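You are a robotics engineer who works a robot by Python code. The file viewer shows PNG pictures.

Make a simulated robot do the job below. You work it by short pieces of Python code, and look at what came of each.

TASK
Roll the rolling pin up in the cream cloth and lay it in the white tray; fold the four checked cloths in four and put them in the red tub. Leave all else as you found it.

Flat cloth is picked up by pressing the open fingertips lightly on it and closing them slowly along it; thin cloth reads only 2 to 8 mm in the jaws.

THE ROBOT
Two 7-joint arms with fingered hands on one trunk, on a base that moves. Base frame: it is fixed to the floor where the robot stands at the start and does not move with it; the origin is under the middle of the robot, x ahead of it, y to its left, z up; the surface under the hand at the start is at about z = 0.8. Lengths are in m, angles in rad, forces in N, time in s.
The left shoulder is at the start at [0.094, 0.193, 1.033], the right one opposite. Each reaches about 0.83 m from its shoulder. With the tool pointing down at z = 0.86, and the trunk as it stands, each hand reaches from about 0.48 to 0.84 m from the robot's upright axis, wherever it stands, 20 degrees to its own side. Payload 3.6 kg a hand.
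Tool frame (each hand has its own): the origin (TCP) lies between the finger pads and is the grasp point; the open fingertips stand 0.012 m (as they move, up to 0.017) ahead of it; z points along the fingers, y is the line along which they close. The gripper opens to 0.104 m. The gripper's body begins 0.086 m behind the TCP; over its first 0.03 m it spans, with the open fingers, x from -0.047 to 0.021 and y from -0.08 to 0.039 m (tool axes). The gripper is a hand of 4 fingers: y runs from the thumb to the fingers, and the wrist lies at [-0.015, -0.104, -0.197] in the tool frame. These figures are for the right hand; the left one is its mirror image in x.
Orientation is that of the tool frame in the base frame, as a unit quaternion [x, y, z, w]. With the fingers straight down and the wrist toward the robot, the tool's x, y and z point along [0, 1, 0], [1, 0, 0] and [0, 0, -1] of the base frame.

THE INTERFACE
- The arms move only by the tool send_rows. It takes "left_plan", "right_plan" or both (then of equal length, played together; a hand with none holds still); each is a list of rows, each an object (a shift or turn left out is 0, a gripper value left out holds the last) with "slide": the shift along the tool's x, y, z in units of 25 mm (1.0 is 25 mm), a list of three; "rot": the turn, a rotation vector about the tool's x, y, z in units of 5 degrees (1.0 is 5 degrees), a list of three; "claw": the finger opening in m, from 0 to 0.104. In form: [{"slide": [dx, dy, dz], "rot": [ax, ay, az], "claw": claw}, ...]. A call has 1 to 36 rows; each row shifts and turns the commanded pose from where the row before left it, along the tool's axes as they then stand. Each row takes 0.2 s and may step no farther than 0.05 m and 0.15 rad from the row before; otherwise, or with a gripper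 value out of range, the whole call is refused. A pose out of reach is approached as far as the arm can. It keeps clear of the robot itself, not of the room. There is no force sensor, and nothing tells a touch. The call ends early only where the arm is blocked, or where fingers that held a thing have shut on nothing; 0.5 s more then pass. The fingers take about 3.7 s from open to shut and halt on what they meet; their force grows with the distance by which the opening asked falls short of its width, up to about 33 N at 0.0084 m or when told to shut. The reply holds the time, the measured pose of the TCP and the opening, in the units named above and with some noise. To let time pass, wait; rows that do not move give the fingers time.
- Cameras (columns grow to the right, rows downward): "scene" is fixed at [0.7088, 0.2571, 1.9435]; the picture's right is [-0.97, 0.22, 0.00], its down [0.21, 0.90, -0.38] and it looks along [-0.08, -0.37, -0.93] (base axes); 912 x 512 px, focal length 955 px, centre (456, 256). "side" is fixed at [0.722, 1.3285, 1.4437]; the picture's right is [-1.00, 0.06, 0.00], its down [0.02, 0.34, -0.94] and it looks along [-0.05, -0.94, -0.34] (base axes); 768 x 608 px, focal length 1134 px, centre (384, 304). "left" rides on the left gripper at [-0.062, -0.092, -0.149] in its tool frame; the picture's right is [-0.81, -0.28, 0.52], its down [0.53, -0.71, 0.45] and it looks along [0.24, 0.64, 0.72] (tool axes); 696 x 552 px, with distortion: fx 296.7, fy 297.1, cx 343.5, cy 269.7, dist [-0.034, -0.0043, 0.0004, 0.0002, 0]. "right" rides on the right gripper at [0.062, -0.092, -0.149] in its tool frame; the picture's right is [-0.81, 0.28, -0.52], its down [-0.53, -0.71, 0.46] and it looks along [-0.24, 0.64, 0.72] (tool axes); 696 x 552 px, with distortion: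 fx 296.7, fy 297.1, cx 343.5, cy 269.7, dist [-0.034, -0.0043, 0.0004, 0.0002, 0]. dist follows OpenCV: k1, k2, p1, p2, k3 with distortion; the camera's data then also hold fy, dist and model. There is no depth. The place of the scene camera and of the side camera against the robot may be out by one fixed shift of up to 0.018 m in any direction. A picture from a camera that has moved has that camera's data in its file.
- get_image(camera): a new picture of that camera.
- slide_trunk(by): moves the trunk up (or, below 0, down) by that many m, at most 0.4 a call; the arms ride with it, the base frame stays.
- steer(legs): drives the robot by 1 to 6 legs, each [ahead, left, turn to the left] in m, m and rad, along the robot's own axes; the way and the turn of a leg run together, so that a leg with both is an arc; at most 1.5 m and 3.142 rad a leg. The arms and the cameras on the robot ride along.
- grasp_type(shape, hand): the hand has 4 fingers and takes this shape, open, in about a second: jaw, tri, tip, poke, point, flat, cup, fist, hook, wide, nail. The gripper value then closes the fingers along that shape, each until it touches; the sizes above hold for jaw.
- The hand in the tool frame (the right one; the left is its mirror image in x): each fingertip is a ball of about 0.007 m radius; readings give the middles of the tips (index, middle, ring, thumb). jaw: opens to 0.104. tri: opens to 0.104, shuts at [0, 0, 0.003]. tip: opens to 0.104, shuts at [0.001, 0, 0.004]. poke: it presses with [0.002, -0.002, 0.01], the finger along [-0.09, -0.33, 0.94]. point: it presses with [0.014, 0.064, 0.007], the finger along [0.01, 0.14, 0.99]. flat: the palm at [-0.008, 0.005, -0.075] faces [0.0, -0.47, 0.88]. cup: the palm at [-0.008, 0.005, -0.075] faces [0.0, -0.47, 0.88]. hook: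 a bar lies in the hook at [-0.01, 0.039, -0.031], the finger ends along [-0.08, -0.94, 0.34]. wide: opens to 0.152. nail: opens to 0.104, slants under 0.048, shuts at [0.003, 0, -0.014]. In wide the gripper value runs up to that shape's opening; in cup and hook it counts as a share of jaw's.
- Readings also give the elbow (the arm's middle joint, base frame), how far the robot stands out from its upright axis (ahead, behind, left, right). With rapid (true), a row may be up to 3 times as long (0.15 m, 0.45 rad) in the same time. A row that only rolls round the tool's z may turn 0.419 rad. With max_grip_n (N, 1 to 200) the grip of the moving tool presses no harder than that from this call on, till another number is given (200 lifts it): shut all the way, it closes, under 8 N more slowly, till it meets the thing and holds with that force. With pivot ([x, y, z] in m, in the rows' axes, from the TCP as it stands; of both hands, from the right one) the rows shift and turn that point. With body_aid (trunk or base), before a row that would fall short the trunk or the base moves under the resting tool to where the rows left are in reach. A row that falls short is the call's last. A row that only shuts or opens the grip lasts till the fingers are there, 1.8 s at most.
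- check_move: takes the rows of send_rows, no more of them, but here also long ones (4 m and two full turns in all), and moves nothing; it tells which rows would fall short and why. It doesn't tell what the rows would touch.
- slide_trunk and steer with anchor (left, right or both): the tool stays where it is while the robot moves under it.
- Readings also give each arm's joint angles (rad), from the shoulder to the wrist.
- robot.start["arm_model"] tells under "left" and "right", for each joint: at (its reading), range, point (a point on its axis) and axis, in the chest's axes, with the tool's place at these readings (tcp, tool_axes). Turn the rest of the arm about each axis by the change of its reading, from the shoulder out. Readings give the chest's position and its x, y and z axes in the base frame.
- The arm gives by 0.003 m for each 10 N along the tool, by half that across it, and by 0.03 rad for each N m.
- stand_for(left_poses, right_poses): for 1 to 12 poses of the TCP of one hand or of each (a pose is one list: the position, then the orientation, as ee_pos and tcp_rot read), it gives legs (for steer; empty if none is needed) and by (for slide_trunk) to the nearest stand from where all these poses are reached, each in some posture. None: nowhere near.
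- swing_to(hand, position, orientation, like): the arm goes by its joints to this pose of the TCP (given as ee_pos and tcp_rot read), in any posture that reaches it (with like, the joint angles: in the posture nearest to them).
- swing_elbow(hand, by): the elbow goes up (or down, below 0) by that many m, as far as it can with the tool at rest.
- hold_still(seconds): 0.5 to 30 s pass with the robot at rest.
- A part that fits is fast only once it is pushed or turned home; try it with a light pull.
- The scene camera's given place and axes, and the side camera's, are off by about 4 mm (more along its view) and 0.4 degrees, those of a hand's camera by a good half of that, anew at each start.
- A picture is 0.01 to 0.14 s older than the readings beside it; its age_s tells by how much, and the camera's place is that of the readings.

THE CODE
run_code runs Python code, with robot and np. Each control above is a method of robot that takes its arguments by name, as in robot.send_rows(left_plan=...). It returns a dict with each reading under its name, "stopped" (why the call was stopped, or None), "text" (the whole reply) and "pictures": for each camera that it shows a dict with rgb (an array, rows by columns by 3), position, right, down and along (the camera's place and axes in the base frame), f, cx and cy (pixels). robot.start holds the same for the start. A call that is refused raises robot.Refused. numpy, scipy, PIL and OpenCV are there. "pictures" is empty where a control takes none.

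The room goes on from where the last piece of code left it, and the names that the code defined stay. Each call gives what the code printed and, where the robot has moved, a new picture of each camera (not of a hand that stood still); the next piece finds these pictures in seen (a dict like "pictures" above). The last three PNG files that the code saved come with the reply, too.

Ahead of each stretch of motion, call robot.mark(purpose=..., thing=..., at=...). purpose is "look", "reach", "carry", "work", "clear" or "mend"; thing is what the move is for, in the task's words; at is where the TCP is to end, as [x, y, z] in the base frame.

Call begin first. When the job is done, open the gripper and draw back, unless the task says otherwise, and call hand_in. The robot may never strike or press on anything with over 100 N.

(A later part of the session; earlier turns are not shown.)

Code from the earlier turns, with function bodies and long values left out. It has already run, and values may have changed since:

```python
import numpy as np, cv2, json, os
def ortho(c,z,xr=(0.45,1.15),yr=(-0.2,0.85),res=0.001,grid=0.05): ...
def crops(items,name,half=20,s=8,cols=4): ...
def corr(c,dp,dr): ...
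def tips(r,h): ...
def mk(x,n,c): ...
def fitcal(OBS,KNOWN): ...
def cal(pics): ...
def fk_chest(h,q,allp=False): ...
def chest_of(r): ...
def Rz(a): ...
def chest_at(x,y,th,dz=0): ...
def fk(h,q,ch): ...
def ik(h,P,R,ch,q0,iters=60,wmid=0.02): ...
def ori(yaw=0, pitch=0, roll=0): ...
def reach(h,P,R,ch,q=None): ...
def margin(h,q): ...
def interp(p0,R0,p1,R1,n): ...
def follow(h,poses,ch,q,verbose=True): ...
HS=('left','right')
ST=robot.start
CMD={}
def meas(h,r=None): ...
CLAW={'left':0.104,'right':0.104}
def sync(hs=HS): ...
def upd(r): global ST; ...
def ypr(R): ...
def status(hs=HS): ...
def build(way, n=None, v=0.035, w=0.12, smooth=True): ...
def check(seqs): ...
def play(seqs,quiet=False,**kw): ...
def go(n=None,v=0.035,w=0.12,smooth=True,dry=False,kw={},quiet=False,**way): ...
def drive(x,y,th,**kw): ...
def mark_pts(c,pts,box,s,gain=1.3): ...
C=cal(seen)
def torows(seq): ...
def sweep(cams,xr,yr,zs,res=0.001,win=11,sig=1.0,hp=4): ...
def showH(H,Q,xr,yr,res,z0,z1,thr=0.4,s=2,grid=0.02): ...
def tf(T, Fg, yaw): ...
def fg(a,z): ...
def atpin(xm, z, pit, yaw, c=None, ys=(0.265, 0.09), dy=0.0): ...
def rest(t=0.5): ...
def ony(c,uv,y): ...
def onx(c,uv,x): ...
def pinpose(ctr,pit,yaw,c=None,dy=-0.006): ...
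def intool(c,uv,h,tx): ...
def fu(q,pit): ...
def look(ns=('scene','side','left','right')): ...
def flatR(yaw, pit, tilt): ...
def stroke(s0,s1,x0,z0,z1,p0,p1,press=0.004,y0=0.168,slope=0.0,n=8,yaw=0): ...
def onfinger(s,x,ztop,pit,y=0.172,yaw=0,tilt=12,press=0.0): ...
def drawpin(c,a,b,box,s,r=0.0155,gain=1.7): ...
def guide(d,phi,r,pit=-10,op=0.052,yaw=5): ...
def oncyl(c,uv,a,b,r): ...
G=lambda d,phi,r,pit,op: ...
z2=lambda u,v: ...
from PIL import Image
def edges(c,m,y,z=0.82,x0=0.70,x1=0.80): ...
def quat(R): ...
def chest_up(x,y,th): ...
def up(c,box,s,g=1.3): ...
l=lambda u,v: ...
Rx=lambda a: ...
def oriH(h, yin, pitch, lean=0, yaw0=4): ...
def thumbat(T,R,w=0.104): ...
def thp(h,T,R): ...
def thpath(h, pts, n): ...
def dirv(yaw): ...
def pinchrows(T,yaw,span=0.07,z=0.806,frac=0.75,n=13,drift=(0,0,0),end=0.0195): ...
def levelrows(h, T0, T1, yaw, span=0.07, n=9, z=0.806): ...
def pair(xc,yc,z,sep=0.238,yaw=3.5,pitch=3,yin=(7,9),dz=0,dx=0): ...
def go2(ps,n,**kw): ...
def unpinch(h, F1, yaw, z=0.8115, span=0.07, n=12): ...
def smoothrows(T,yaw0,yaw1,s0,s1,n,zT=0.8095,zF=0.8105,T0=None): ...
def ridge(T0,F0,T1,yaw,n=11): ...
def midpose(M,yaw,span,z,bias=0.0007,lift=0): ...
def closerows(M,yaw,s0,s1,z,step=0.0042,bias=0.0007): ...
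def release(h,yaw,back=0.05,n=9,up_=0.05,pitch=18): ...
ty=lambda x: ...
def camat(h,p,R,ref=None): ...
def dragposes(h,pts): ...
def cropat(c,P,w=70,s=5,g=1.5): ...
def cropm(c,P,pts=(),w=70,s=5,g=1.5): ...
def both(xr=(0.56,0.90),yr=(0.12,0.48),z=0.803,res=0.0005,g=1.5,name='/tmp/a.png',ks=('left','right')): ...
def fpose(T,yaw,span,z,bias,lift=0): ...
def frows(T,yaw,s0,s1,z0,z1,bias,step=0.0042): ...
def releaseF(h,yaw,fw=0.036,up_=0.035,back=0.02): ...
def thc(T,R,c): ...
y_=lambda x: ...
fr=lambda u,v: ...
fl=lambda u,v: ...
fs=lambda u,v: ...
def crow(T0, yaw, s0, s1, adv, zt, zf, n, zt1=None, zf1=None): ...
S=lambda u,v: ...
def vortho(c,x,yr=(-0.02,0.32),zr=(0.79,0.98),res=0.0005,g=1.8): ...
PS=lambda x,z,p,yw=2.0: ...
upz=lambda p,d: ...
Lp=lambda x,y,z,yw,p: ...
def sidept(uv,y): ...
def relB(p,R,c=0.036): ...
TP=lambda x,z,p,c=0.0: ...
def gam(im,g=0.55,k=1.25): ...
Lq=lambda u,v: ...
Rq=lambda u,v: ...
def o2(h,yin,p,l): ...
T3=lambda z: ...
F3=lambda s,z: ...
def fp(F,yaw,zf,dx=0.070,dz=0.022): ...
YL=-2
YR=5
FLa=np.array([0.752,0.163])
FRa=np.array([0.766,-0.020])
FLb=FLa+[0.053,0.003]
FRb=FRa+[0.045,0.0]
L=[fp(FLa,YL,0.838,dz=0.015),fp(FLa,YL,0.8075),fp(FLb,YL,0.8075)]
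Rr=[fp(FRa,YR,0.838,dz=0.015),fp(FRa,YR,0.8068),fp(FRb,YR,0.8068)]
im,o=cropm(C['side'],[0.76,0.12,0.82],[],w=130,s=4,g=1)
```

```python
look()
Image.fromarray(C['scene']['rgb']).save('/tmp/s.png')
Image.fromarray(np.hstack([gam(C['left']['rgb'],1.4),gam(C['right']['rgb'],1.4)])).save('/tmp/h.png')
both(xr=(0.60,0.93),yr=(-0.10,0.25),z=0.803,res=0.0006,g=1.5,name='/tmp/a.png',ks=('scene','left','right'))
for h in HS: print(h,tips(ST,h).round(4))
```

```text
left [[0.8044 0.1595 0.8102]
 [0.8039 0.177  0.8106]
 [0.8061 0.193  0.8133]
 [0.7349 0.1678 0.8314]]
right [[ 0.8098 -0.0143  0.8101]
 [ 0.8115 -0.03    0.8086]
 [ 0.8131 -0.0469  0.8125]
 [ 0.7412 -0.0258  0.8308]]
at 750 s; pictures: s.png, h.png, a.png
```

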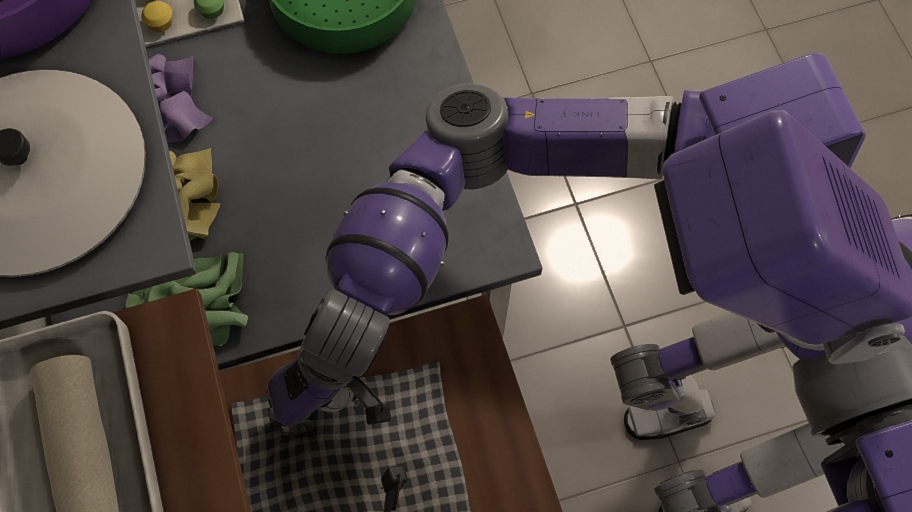

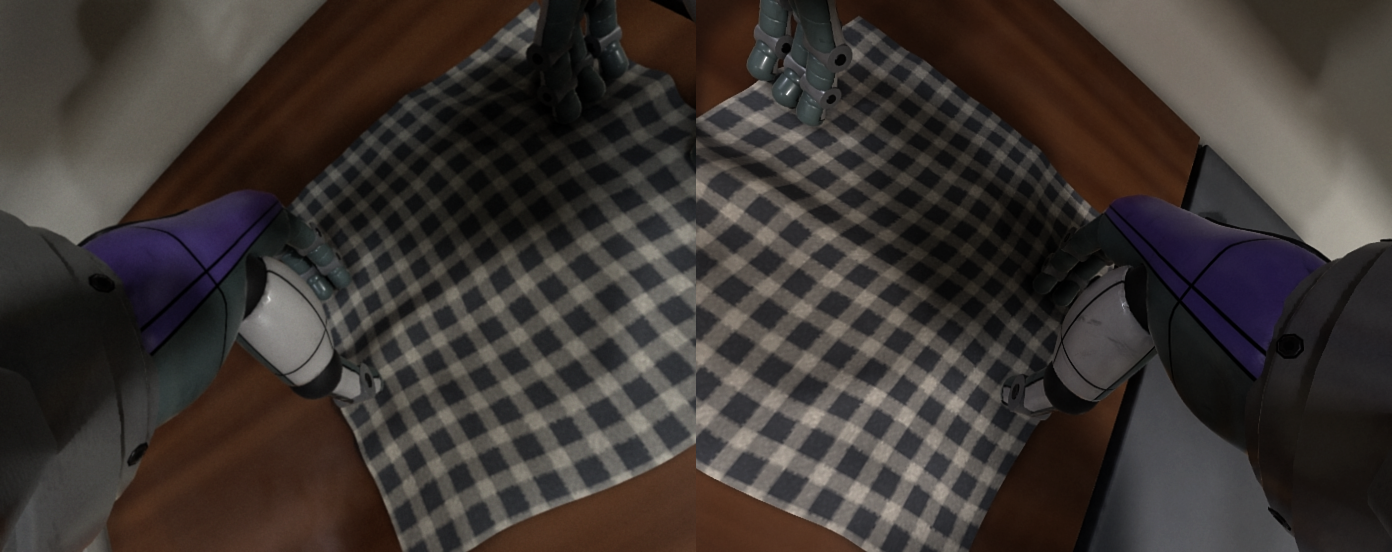

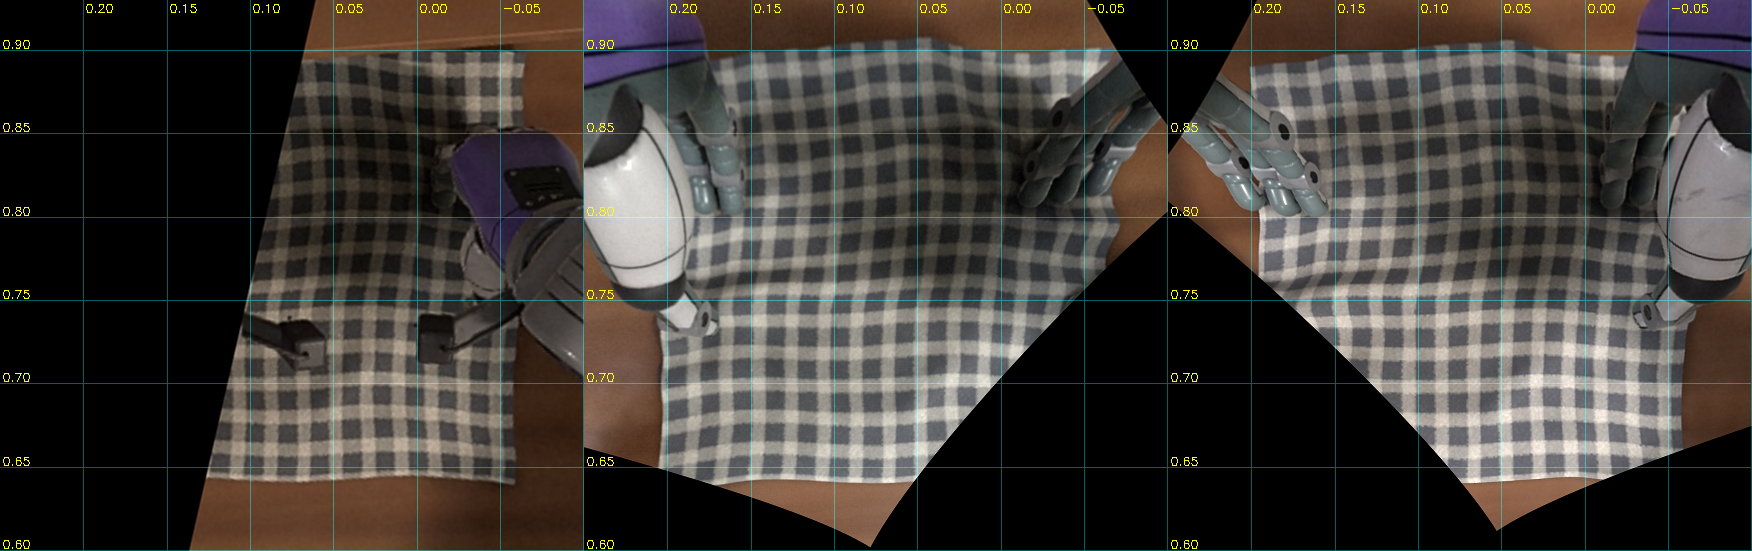

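```python
def cmdtips(h):
    p,R=CMD[h];c=CLAW[h];d=(c+0.0155)/2
    return p+R@np.array([0,-d,0.003]),p+R@np.array([0,d,0.004])
for h in HS: print(h,cmdtips(h),CLAW[h])
YL,YR=-2,5
TL0,FL0=cmdtips('left');TR0,FR0=cmdtips('right')
FL1=np.array([FL0[0],FL0[1],0.8075]);FR1=np.array([FR0[0],FR0[1],0.8068])
TL1=FL1-dirv(YL)*0.076;TL1[2]=0.8078
TR1=FR1-dirv(YR)*0.082;TR1[2]=0.8075
print(TL1,FL1,TR1,FR1)
def seg(T0,F0,T1,F1,yaw,n):
    out=[]
    for i in range(1,n+1):
        t=i/n; txy=min(1,t*1.5)
        T=np.r_[T0[:2]+(T1[:2]-T0[:2])*txy,T0[2]+(T1[2]-T0[2])*t];F=F0+(F1-F0)*t
        out.append(tf(T,F,yaw))
    return out
sl=seg(TL0,FL0,TL1,FL1,YL,6);sr=seg(TR0,FR0,TR1,FR1,YR,6)
robot.mark(purpose='reach',thing='grey checked cloth',at=[float(v) for v in sl[-1][0]])
go(left=sl,right=sr,n=[1]*6,smooth=False,kw=dict(max_grip_n=5))
for h in HS: print(h,tips(ST,h).round(4))
look()
Image.fromarray(np.hstack([gam(C['left']['rgb'],0.8),gam(C['right']['rgb'],0.8)])).save('/tmp/h.png')
```

```text
left (array([0.735 , 0.1684, 0.8295]), array([0.805 , 0.166 , 0.8075])) 0.0578757453113766
right (array([ 0.7413, -0.0261,  0.8288]), array([ 0.811 , -0.02  ,  0.8068])) 0.057875745311376584
[0.729  0.1687 0.8078] [0.805  0.166  0.8075] [ 0.7293 -0.0271  0.8075] [ 0.811  -0.02    0.8068]
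rows 6
t=751.5 stopped=None base=[0.159, 0.0266, 0.069]
  left [0.7669 0.1673 0.8134] ypr [-2.1  0.6 -0.1] meas-cmd mm [-0.1 -0.   2.3] deg [-0.1 -0.  -0.1] w 0.0609 q [ 1.95  0.67 -1.3   1.79  0.85 -1.35  1.  ] elb [0.487, 0.414, 0.972]
  right [ 0.7707 -0.0234  0.8125] ypr [4.9 0.4 0.1] meas-cmd mm [0.6 0.2 1.9] deg [ 0.1 -0.2 -0.1] w 0.0651 q [ 1.92  0.62 -1.28  1.81 -2.34  1.44 -2.05] elb [0.536, -0.302, 0.964]
left [[0.8048 0.1602 0.81  ]
 [0.8054 0.1764 0.81  ]
 [0.8059 0.1943 0.8139]
 [0.7292 0.1691 0.8093]]
right [[ 0.8107 -0.0145  0.8084]
 [ 0.8111 -0.0312  0.809 ]
 [ 0.8132 -0.0477  0.8134]
 [ 0.7297 -0.0271  0.8088]]
at 752 s; pictures: scene, right, left, side, h.png
```

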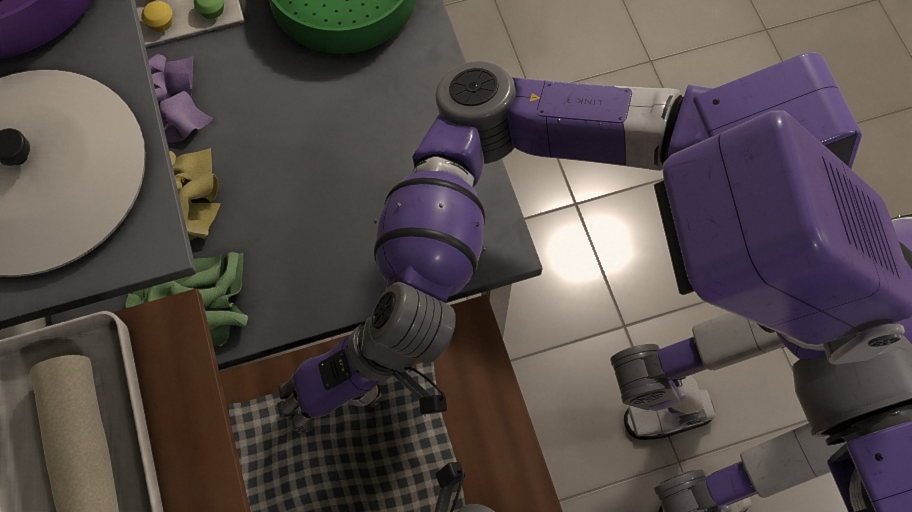

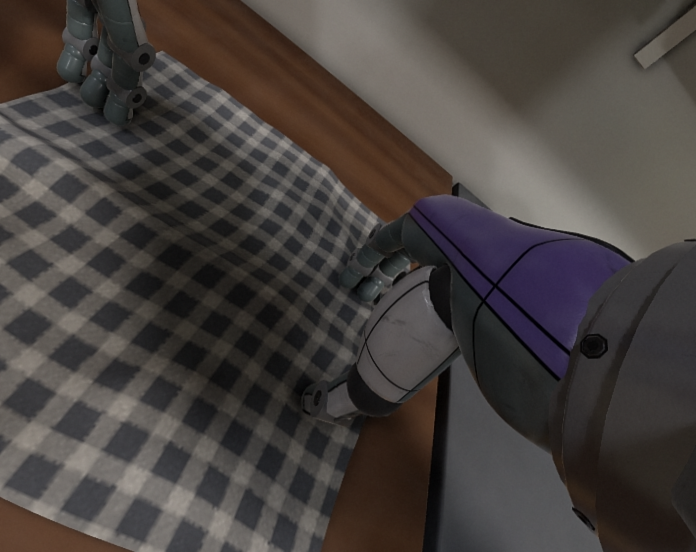

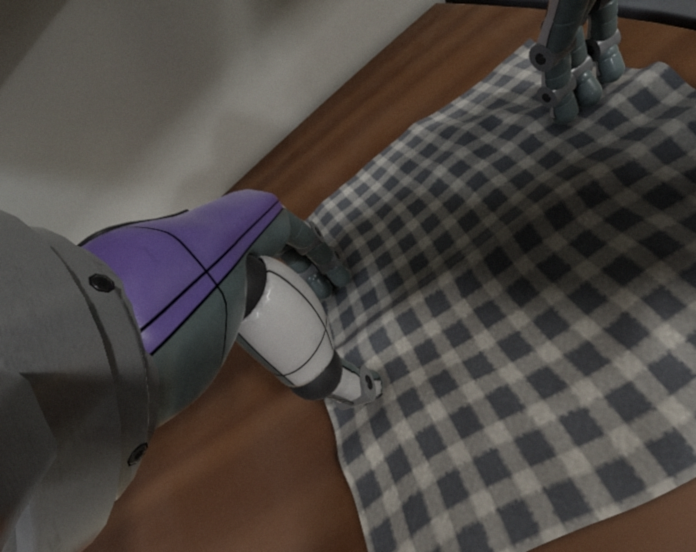

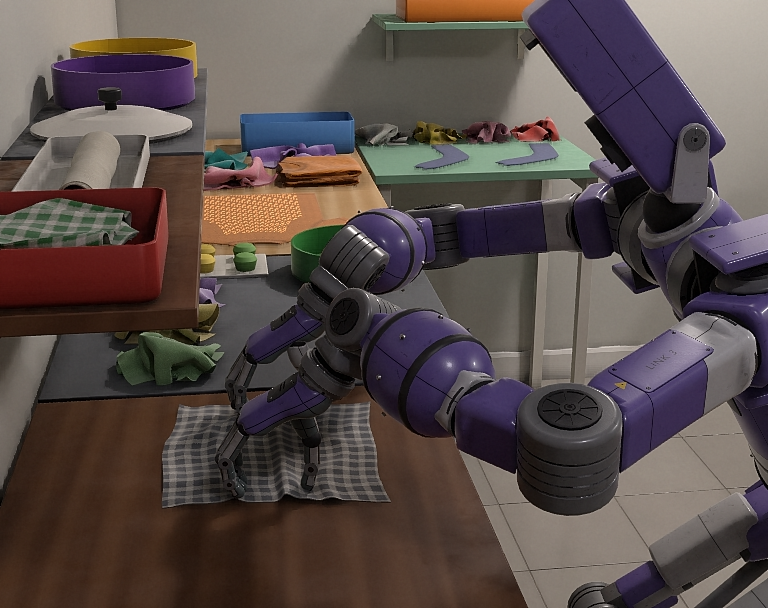

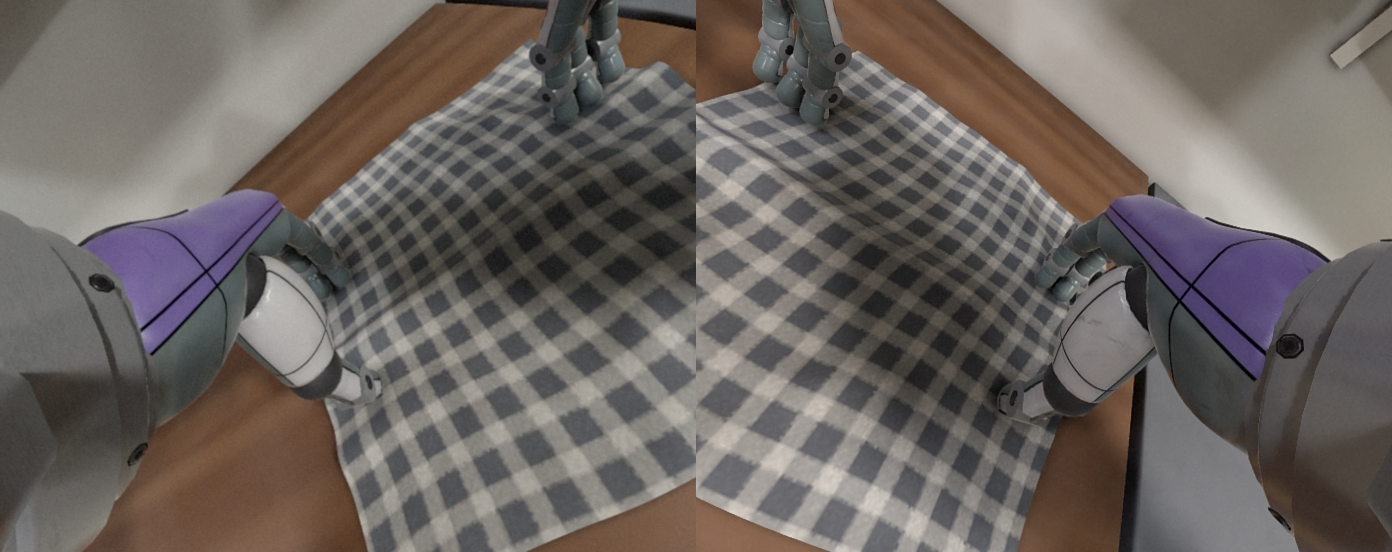

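```python
robot.mark(purpose='work',thing='grey checked cloth',at=[float(v) for v in CMD['left'][0]])
pl,Rl=CMD['left'];pr,Rr=CMD['right']
cl,cr=CLAW['left'],CLAW['right']
n=6
sl=[(pl,Rl,cl+(0.036-cl)*i/n) for i in range(1,n+1)];sr=[(pr,Rr,cr+(0.040-cr)*i/n) for i in range(1,n+1)]
go(left=sl,right=sr,n=[1]*n,smooth=False,kw=dict(max_grip_n=5))
for h in HS: print(h,tips(ST,h).round(4))
look()
Image.fromarray(np.hstack([gam(C['left']['rgb'],0.8),gam(C['right']['rgb'],0.8)])).save('/tmp/h.png')
Image.fromarray(gam(C['side']['rgb'][380:540,130:430],0.8)).resize((1200,640),Image.LANCZOS).save('/tmp/s.png')
```

```text
rows 6
t=754.2 stopped=None base=[0.159, 0.0266, 0.069]
  left [0.7673 0.1672 0.8128] ypr [-2.1  0.7  0.1] meas-cmd mm [ 0.3 -0.1  1.7] deg [ 0.1 -0.2 -0.1] w 0.0343 q [ 1.95  0.67 -1.3   1.79  0.85 -1.35  1.  ] elb [0.487, 0.414, 0.971]
  right [ 0.771  -0.0231  0.8123] ypr [4.9 0.2 0.1] meas-cmd mm [0.9 0.5 1.7] deg [ 0.1 -0.  -0.1] w 0.0352 q [ 1.92  0.62 -1.28  1.81 -2.34  1.44 -2.05] elb [0.536, -0.302, 0.964]
left [[0.7901 0.1605 0.8102]
 [0.7935 0.1763 0.8104]
 [0.7904 0.1939 0.813 ]
 [0.7491 0.1667 0.8109]]
right [[ 0.7933 -0.0144  0.8084]
 [ 0.798  -0.0323  0.8091]
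 [ 0.794  -0.0492  0.8128]
 [ 0.7491 -0.025   0.8108]]
at 754 s; pictures: scene, right, left, side, h.png, s.png
```

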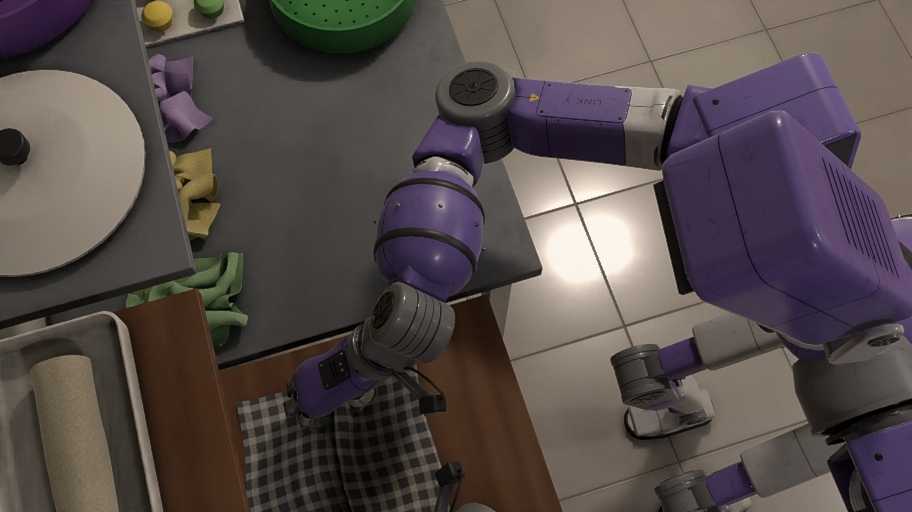

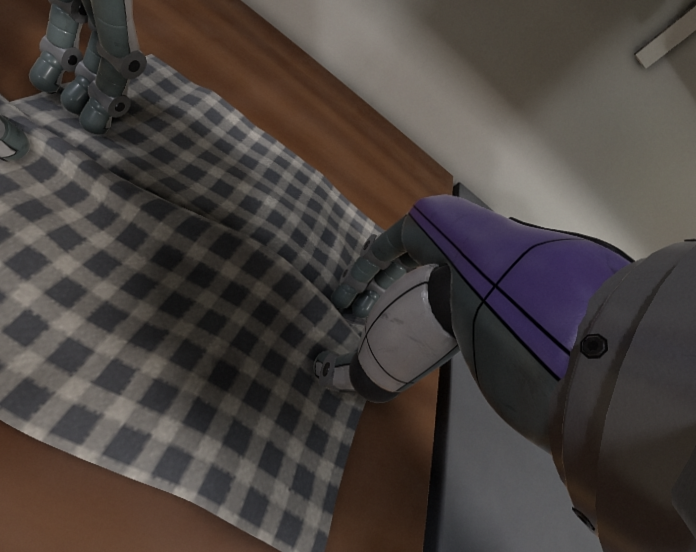

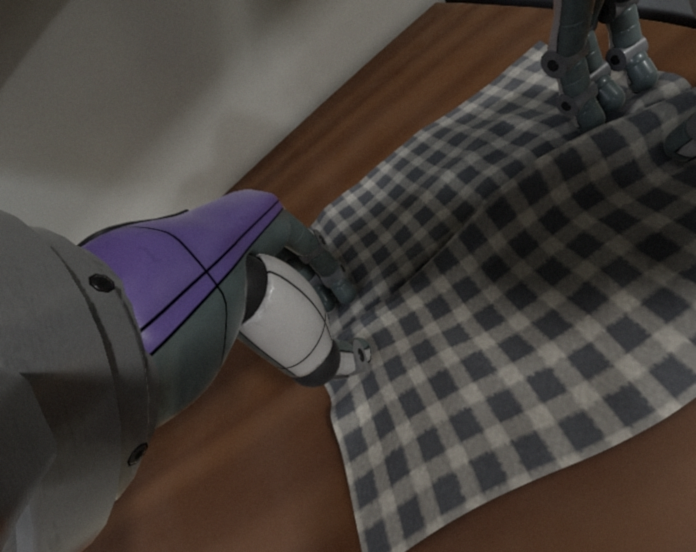

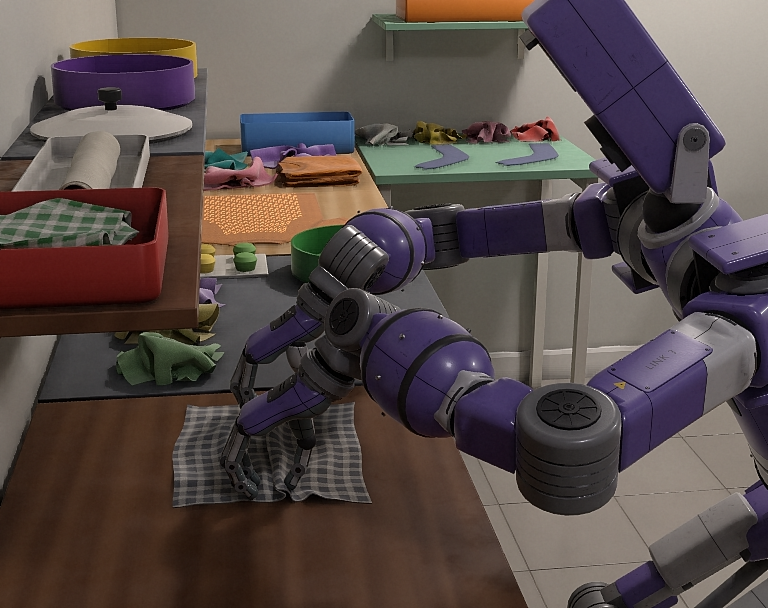

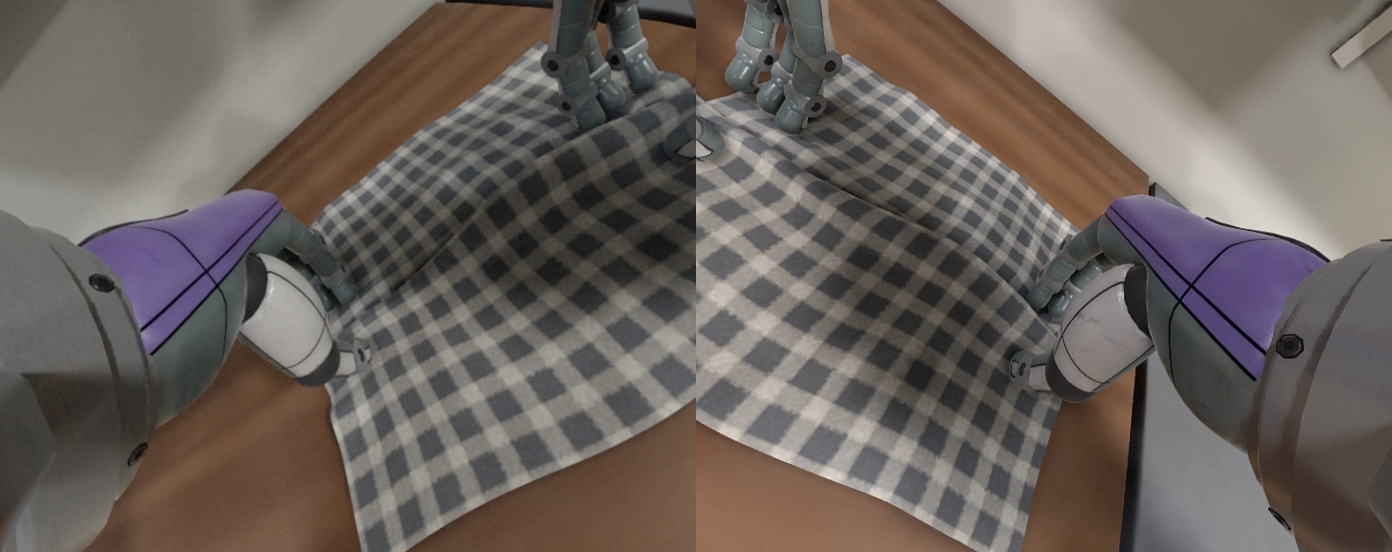

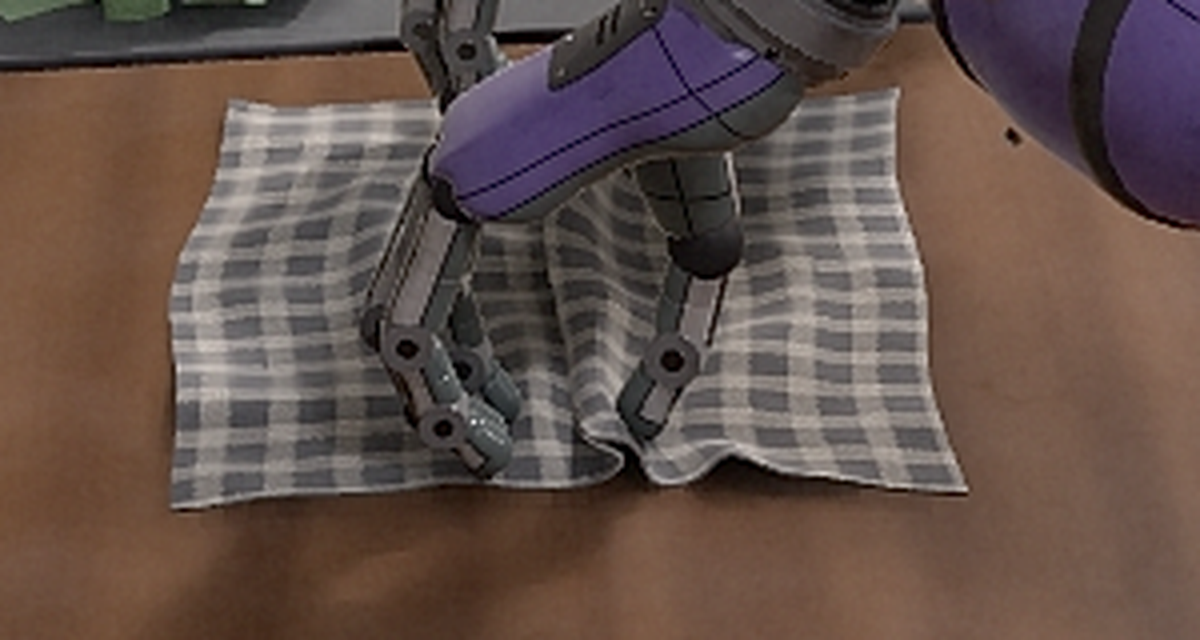

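```python
pl,Rl=CMD['left'];pr,Rr=CMD['right']
cl,cr=CLAW['left'],CLAW['right']
Rl2=ori(YL,ypr(Rl)[1]+1.5);Rr2=ori(YR,ypr(Rr)[1]+1.5)
print(ypr(Rl),ypr(Rl2))
go(left=[(pl-[0,0,0.0004],Rl2,cl-0.008),(pl-[0,0,0.0004],Rl2,0.014)],right=[(pr-[0,0,0.0004],Rr2,cr-0.009),(pr-[0,0,0.0004],Rr2,0.015)],n=[2,4],smooth=False,kw=dict(max_grip_n=5))
for h in HS: print(h,tips(ST,h).round(4))
look()
Image.fromarray(np.hstack([gam(C['left']['rgb'],0.8),gam(C['right']['rgb'],0.8)])).save('/tmp/h.png')
Image.fromarray(gam(C['side']['rgb'][380:540,130:430],0.8)).resize((1200,640),Image.LANCZOS).save('/tmp/s.png')
```

```text
[-2.   0.5  0. ] [-2.  2.  0.]
rows 6
t=756.3 stopped=None base=[0.159, 0.0266, 0.069]
  left [0.7667 0.167  0.813 ] ypr [-2.2  2.1  0.2] meas-cmd mm [-0.3 -0.3  2.3] deg [ 0.2 -0.1 -0.2] w 0.0213 q [ 1.94  0.68 -1.3   1.81  0.82 -1.34  1.02] elb [0.485, 0.416, 0.97]
  right [ 0.7705 -0.0233  0.8117] ypr [5.1 1.6 0.3] meas-cmd mm [0.4 0.3 1.5] deg [0.2 0.1 0.1] w 0.022 q [ 1.92  0.64 -1.28  1.83 -2.37  1.43 -2.03] elb [0.534, -0.305, 0.9619]
left [[0.7823 0.1604 0.8095]
 [0.7849 0.1768 0.8106]
 [0.7815 0.1941 0.8138]
 [0.7542 0.1679 0.8103]]
right [[ 0.7836 -0.0166  0.8096]
 [ 0.7906 -0.0331  0.8092]
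 [ 0.787  -0.0505  0.8117]
 [ 0.7573 -0.0239  0.8098]]
at 757 s; pictures: scene, right, left, side, h.png, s.png
```

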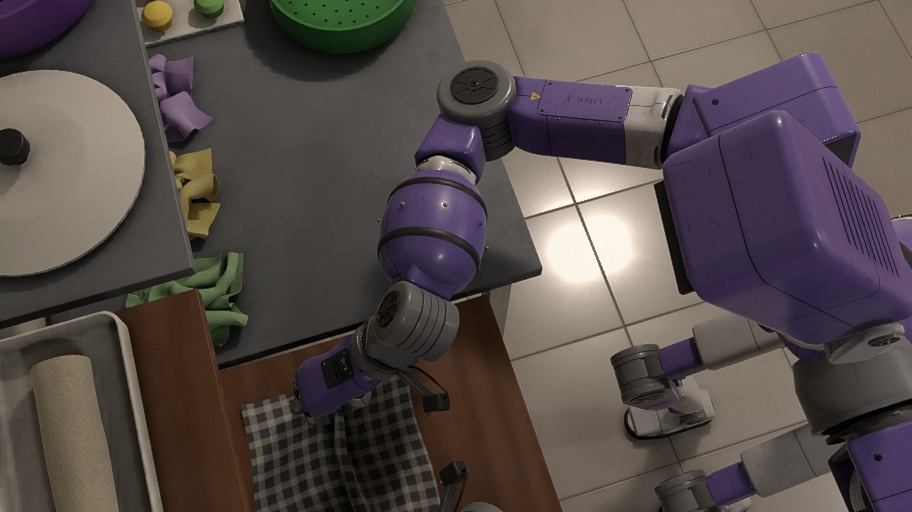

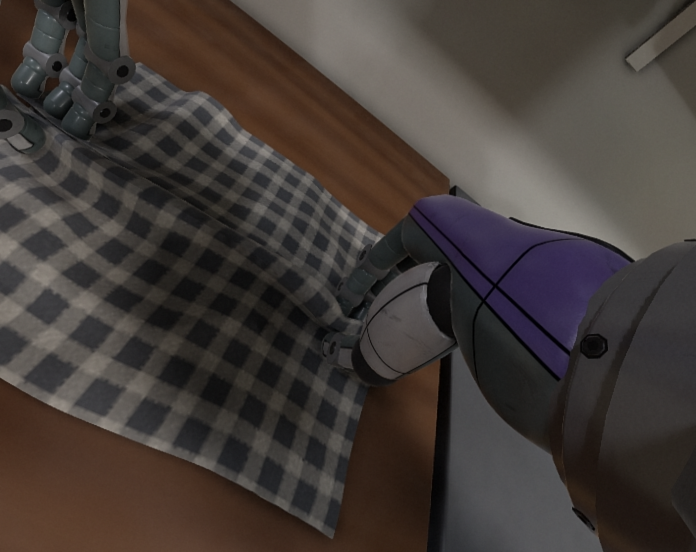

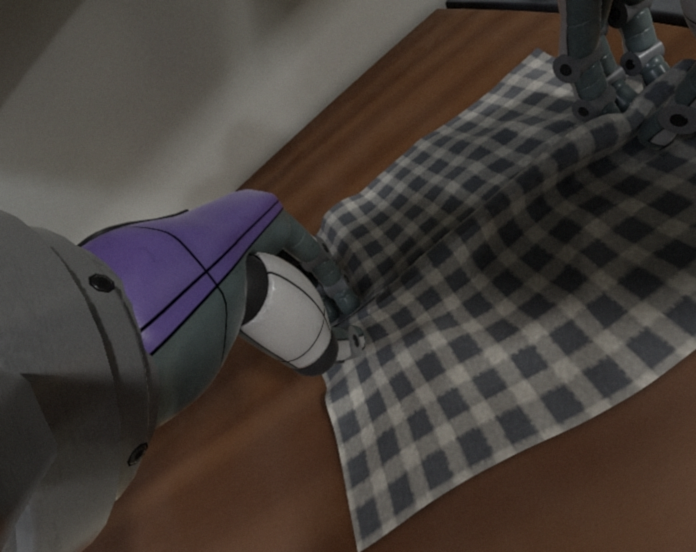

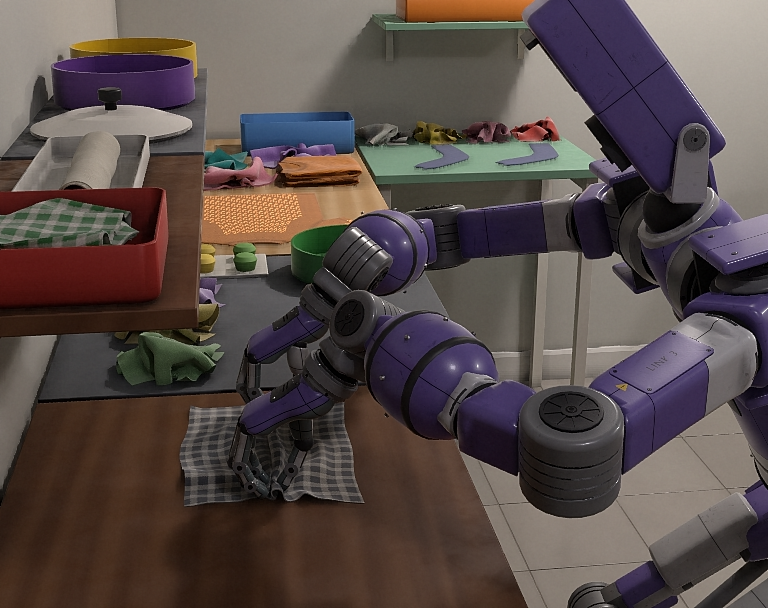

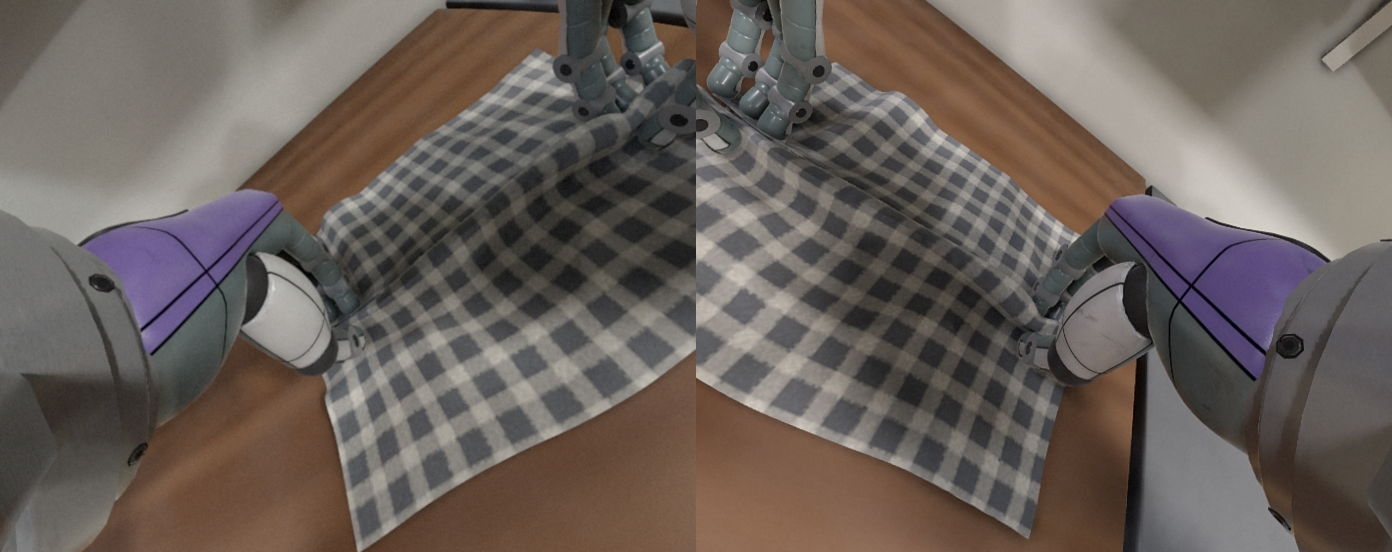

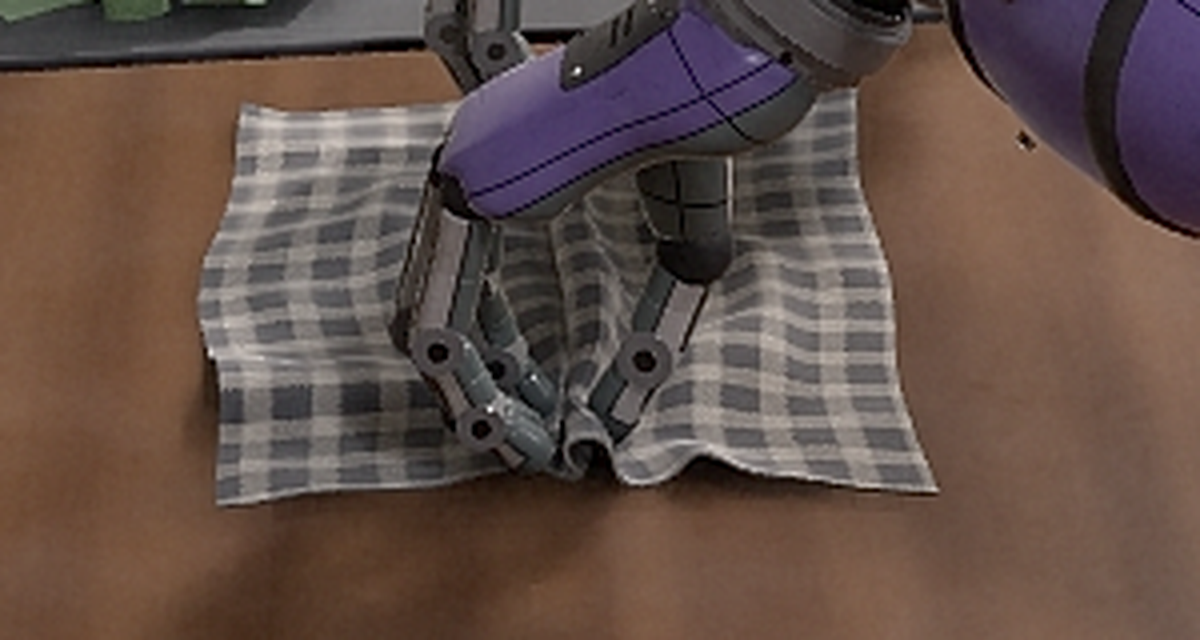

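```python
pl,Rl=CMD['left'];pr,Rr=CMD['right']
go(left=[(pl,Rl,0.0),(pl,Rl,0.0)],right=[(pr,Rr,0.0),(pr,Rr,0.0)],n=[1,1],smooth=False,kw=dict(max_grip_n=12))
for h in HS: print(h,tips(ST,h).round(4))
look()
Image.fromarray(np.hstack([gam(C['left']['rgb'],0.8),gam(C['right']['rgb'],0.8)])).save('/tmp/h.png')
Image.fromarray(gam(C['side']['rgb'][380:540,130:430],0.8)).resize((1200,640),Image.LANCZOS).save('/tmp/s.png')
```

```text
rows 2
t=758.0 stopped=None base=[0.159, 0.0267, 0.069]
  left [0.7668 0.1672 0.8125] ypr [-2.2  2.1  0.2] meas-cmd mm [-0.2 -0.1  1.8] deg [ 0.2 -0.1 -0.2] w 0.0128 q [ 1.94  0.68 -1.3   1.81  0.82 -1.34  1.02] elb [0.484, 0.416, 0.97]
  right [ 0.771  -0.0231  0.8114] ypr [5.1 1.8 0.4] meas-cmd mm [0.9 0.5 1.2] deg [ 0.4 -0.1  0.1] w 0.0099 q [ 1.92  0.64 -1.28  1.83 -2.37  1.43 -2.03] elb [0.534, -0.305, 0.9619]
left [[0.7779 0.1606 0.8096]
 [0.7801 0.1774 0.8102]
 [0.7779 0.1953 0.8131]
 [0.7645 0.1661 0.8125]]
right [[ 0.7798 -0.0158  0.8087]
 [ 0.7832 -0.0327  0.8091]
 [ 0.7807 -0.0498  0.8118]
 [ 0.7648 -0.0223  0.8104]]
at 758 s; pictures: scene, right, left, side, h.png, s.png
```

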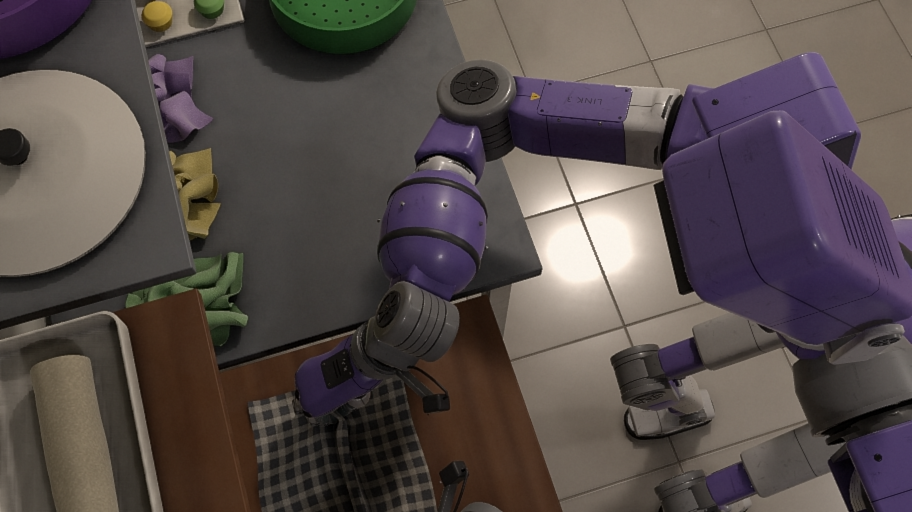

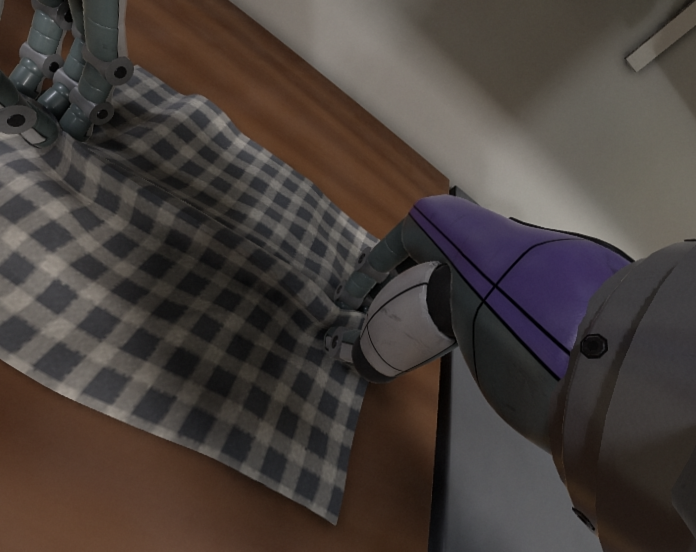

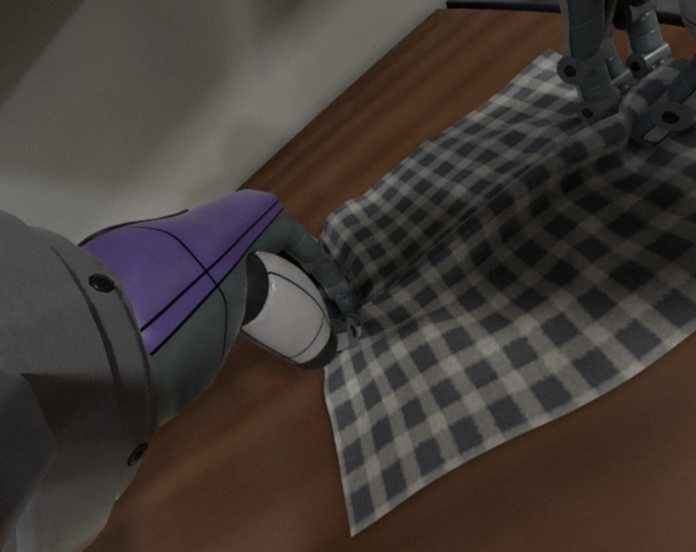

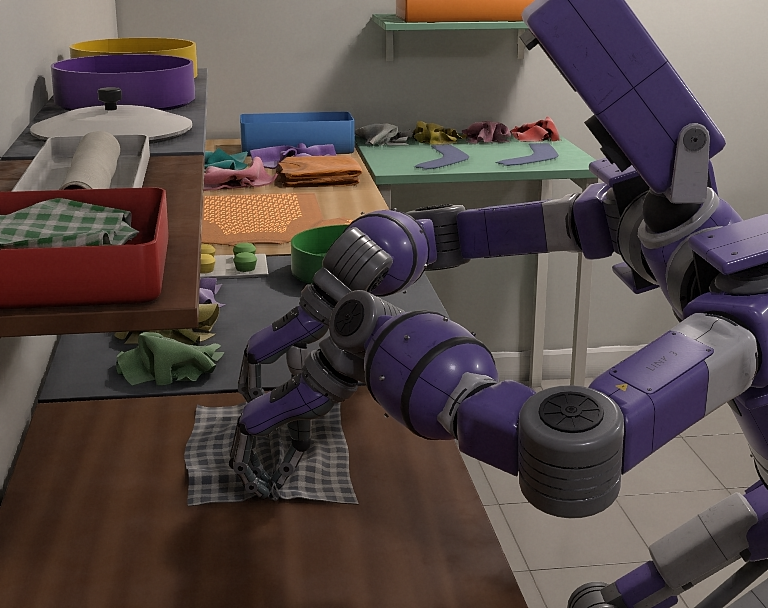

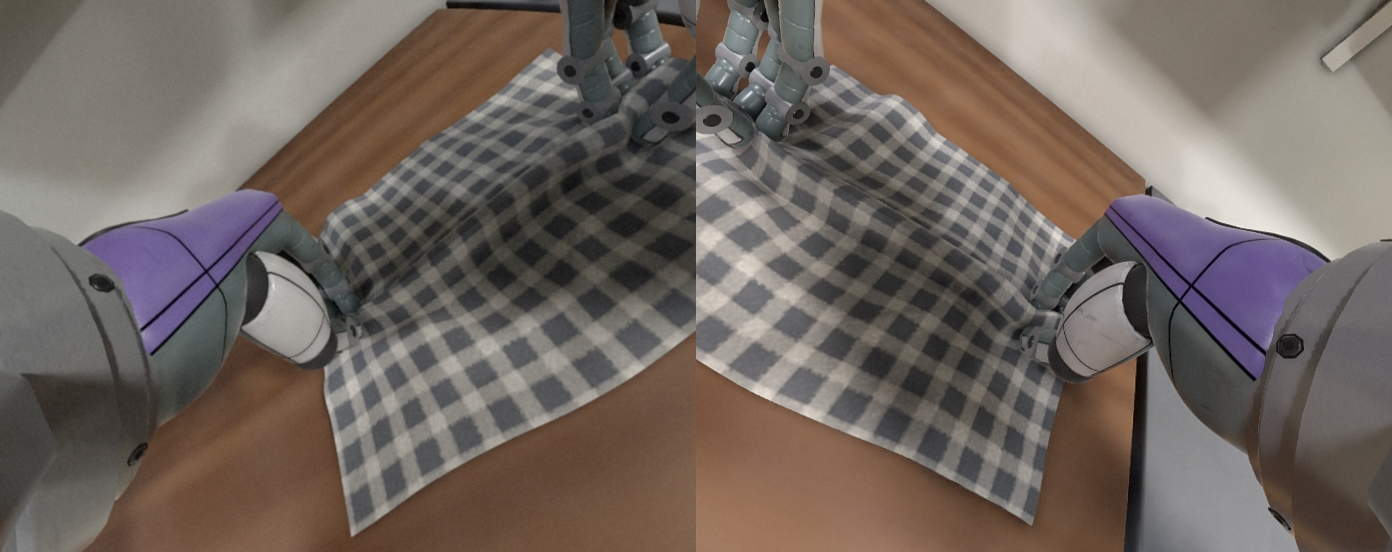

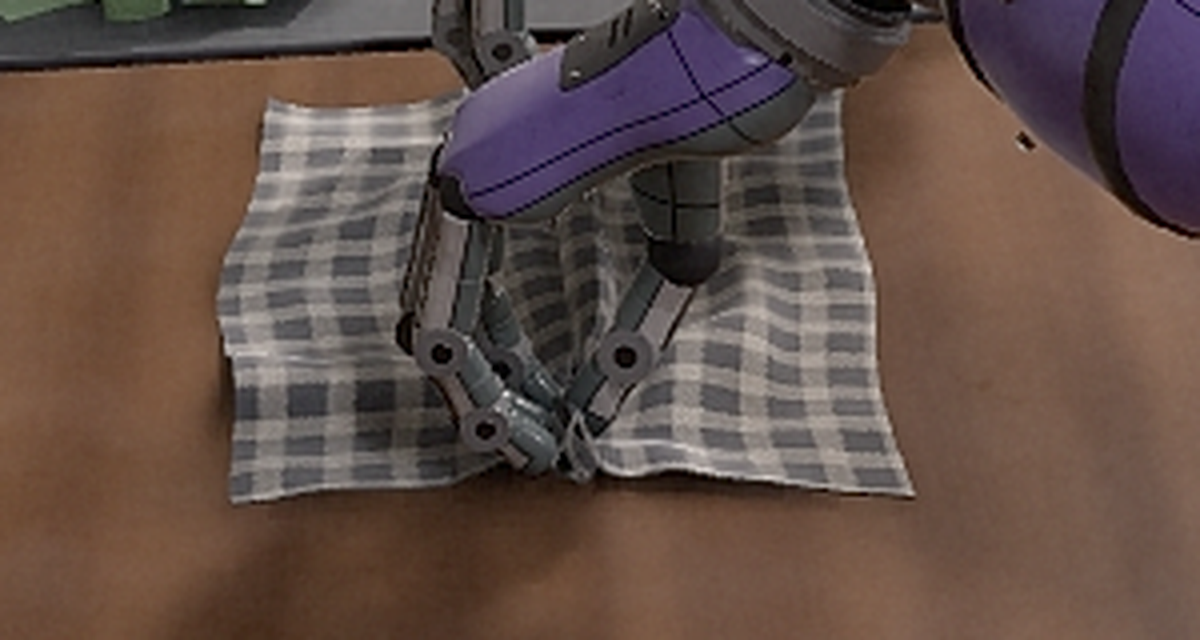

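```python
ims=[]
for cam,h in (('right','left'),('left','right'),('left','left'),('right','right')):
    tp=tips(ST,h);im,o=cropm(C[cam],tp[[0,3]].mean(0),tp,w=50,s=6,g=1.8);ims.append(cv2.resize(im,(600,600)))
Image.fromarray(np.vstack([np.hstack(ims[:2]),np.hstack(ims[2:])])).save('/tmp/a.png')
tp=tips(ST,'left');im,o=cropm(C['side'],tp[[0,3]].mean(0),tp,w=45,s=10,g=1.6);Image.fromarray(im).save('/tmp/b.png')
```

```text
at 758 s; pictures: a.png, b.png
```

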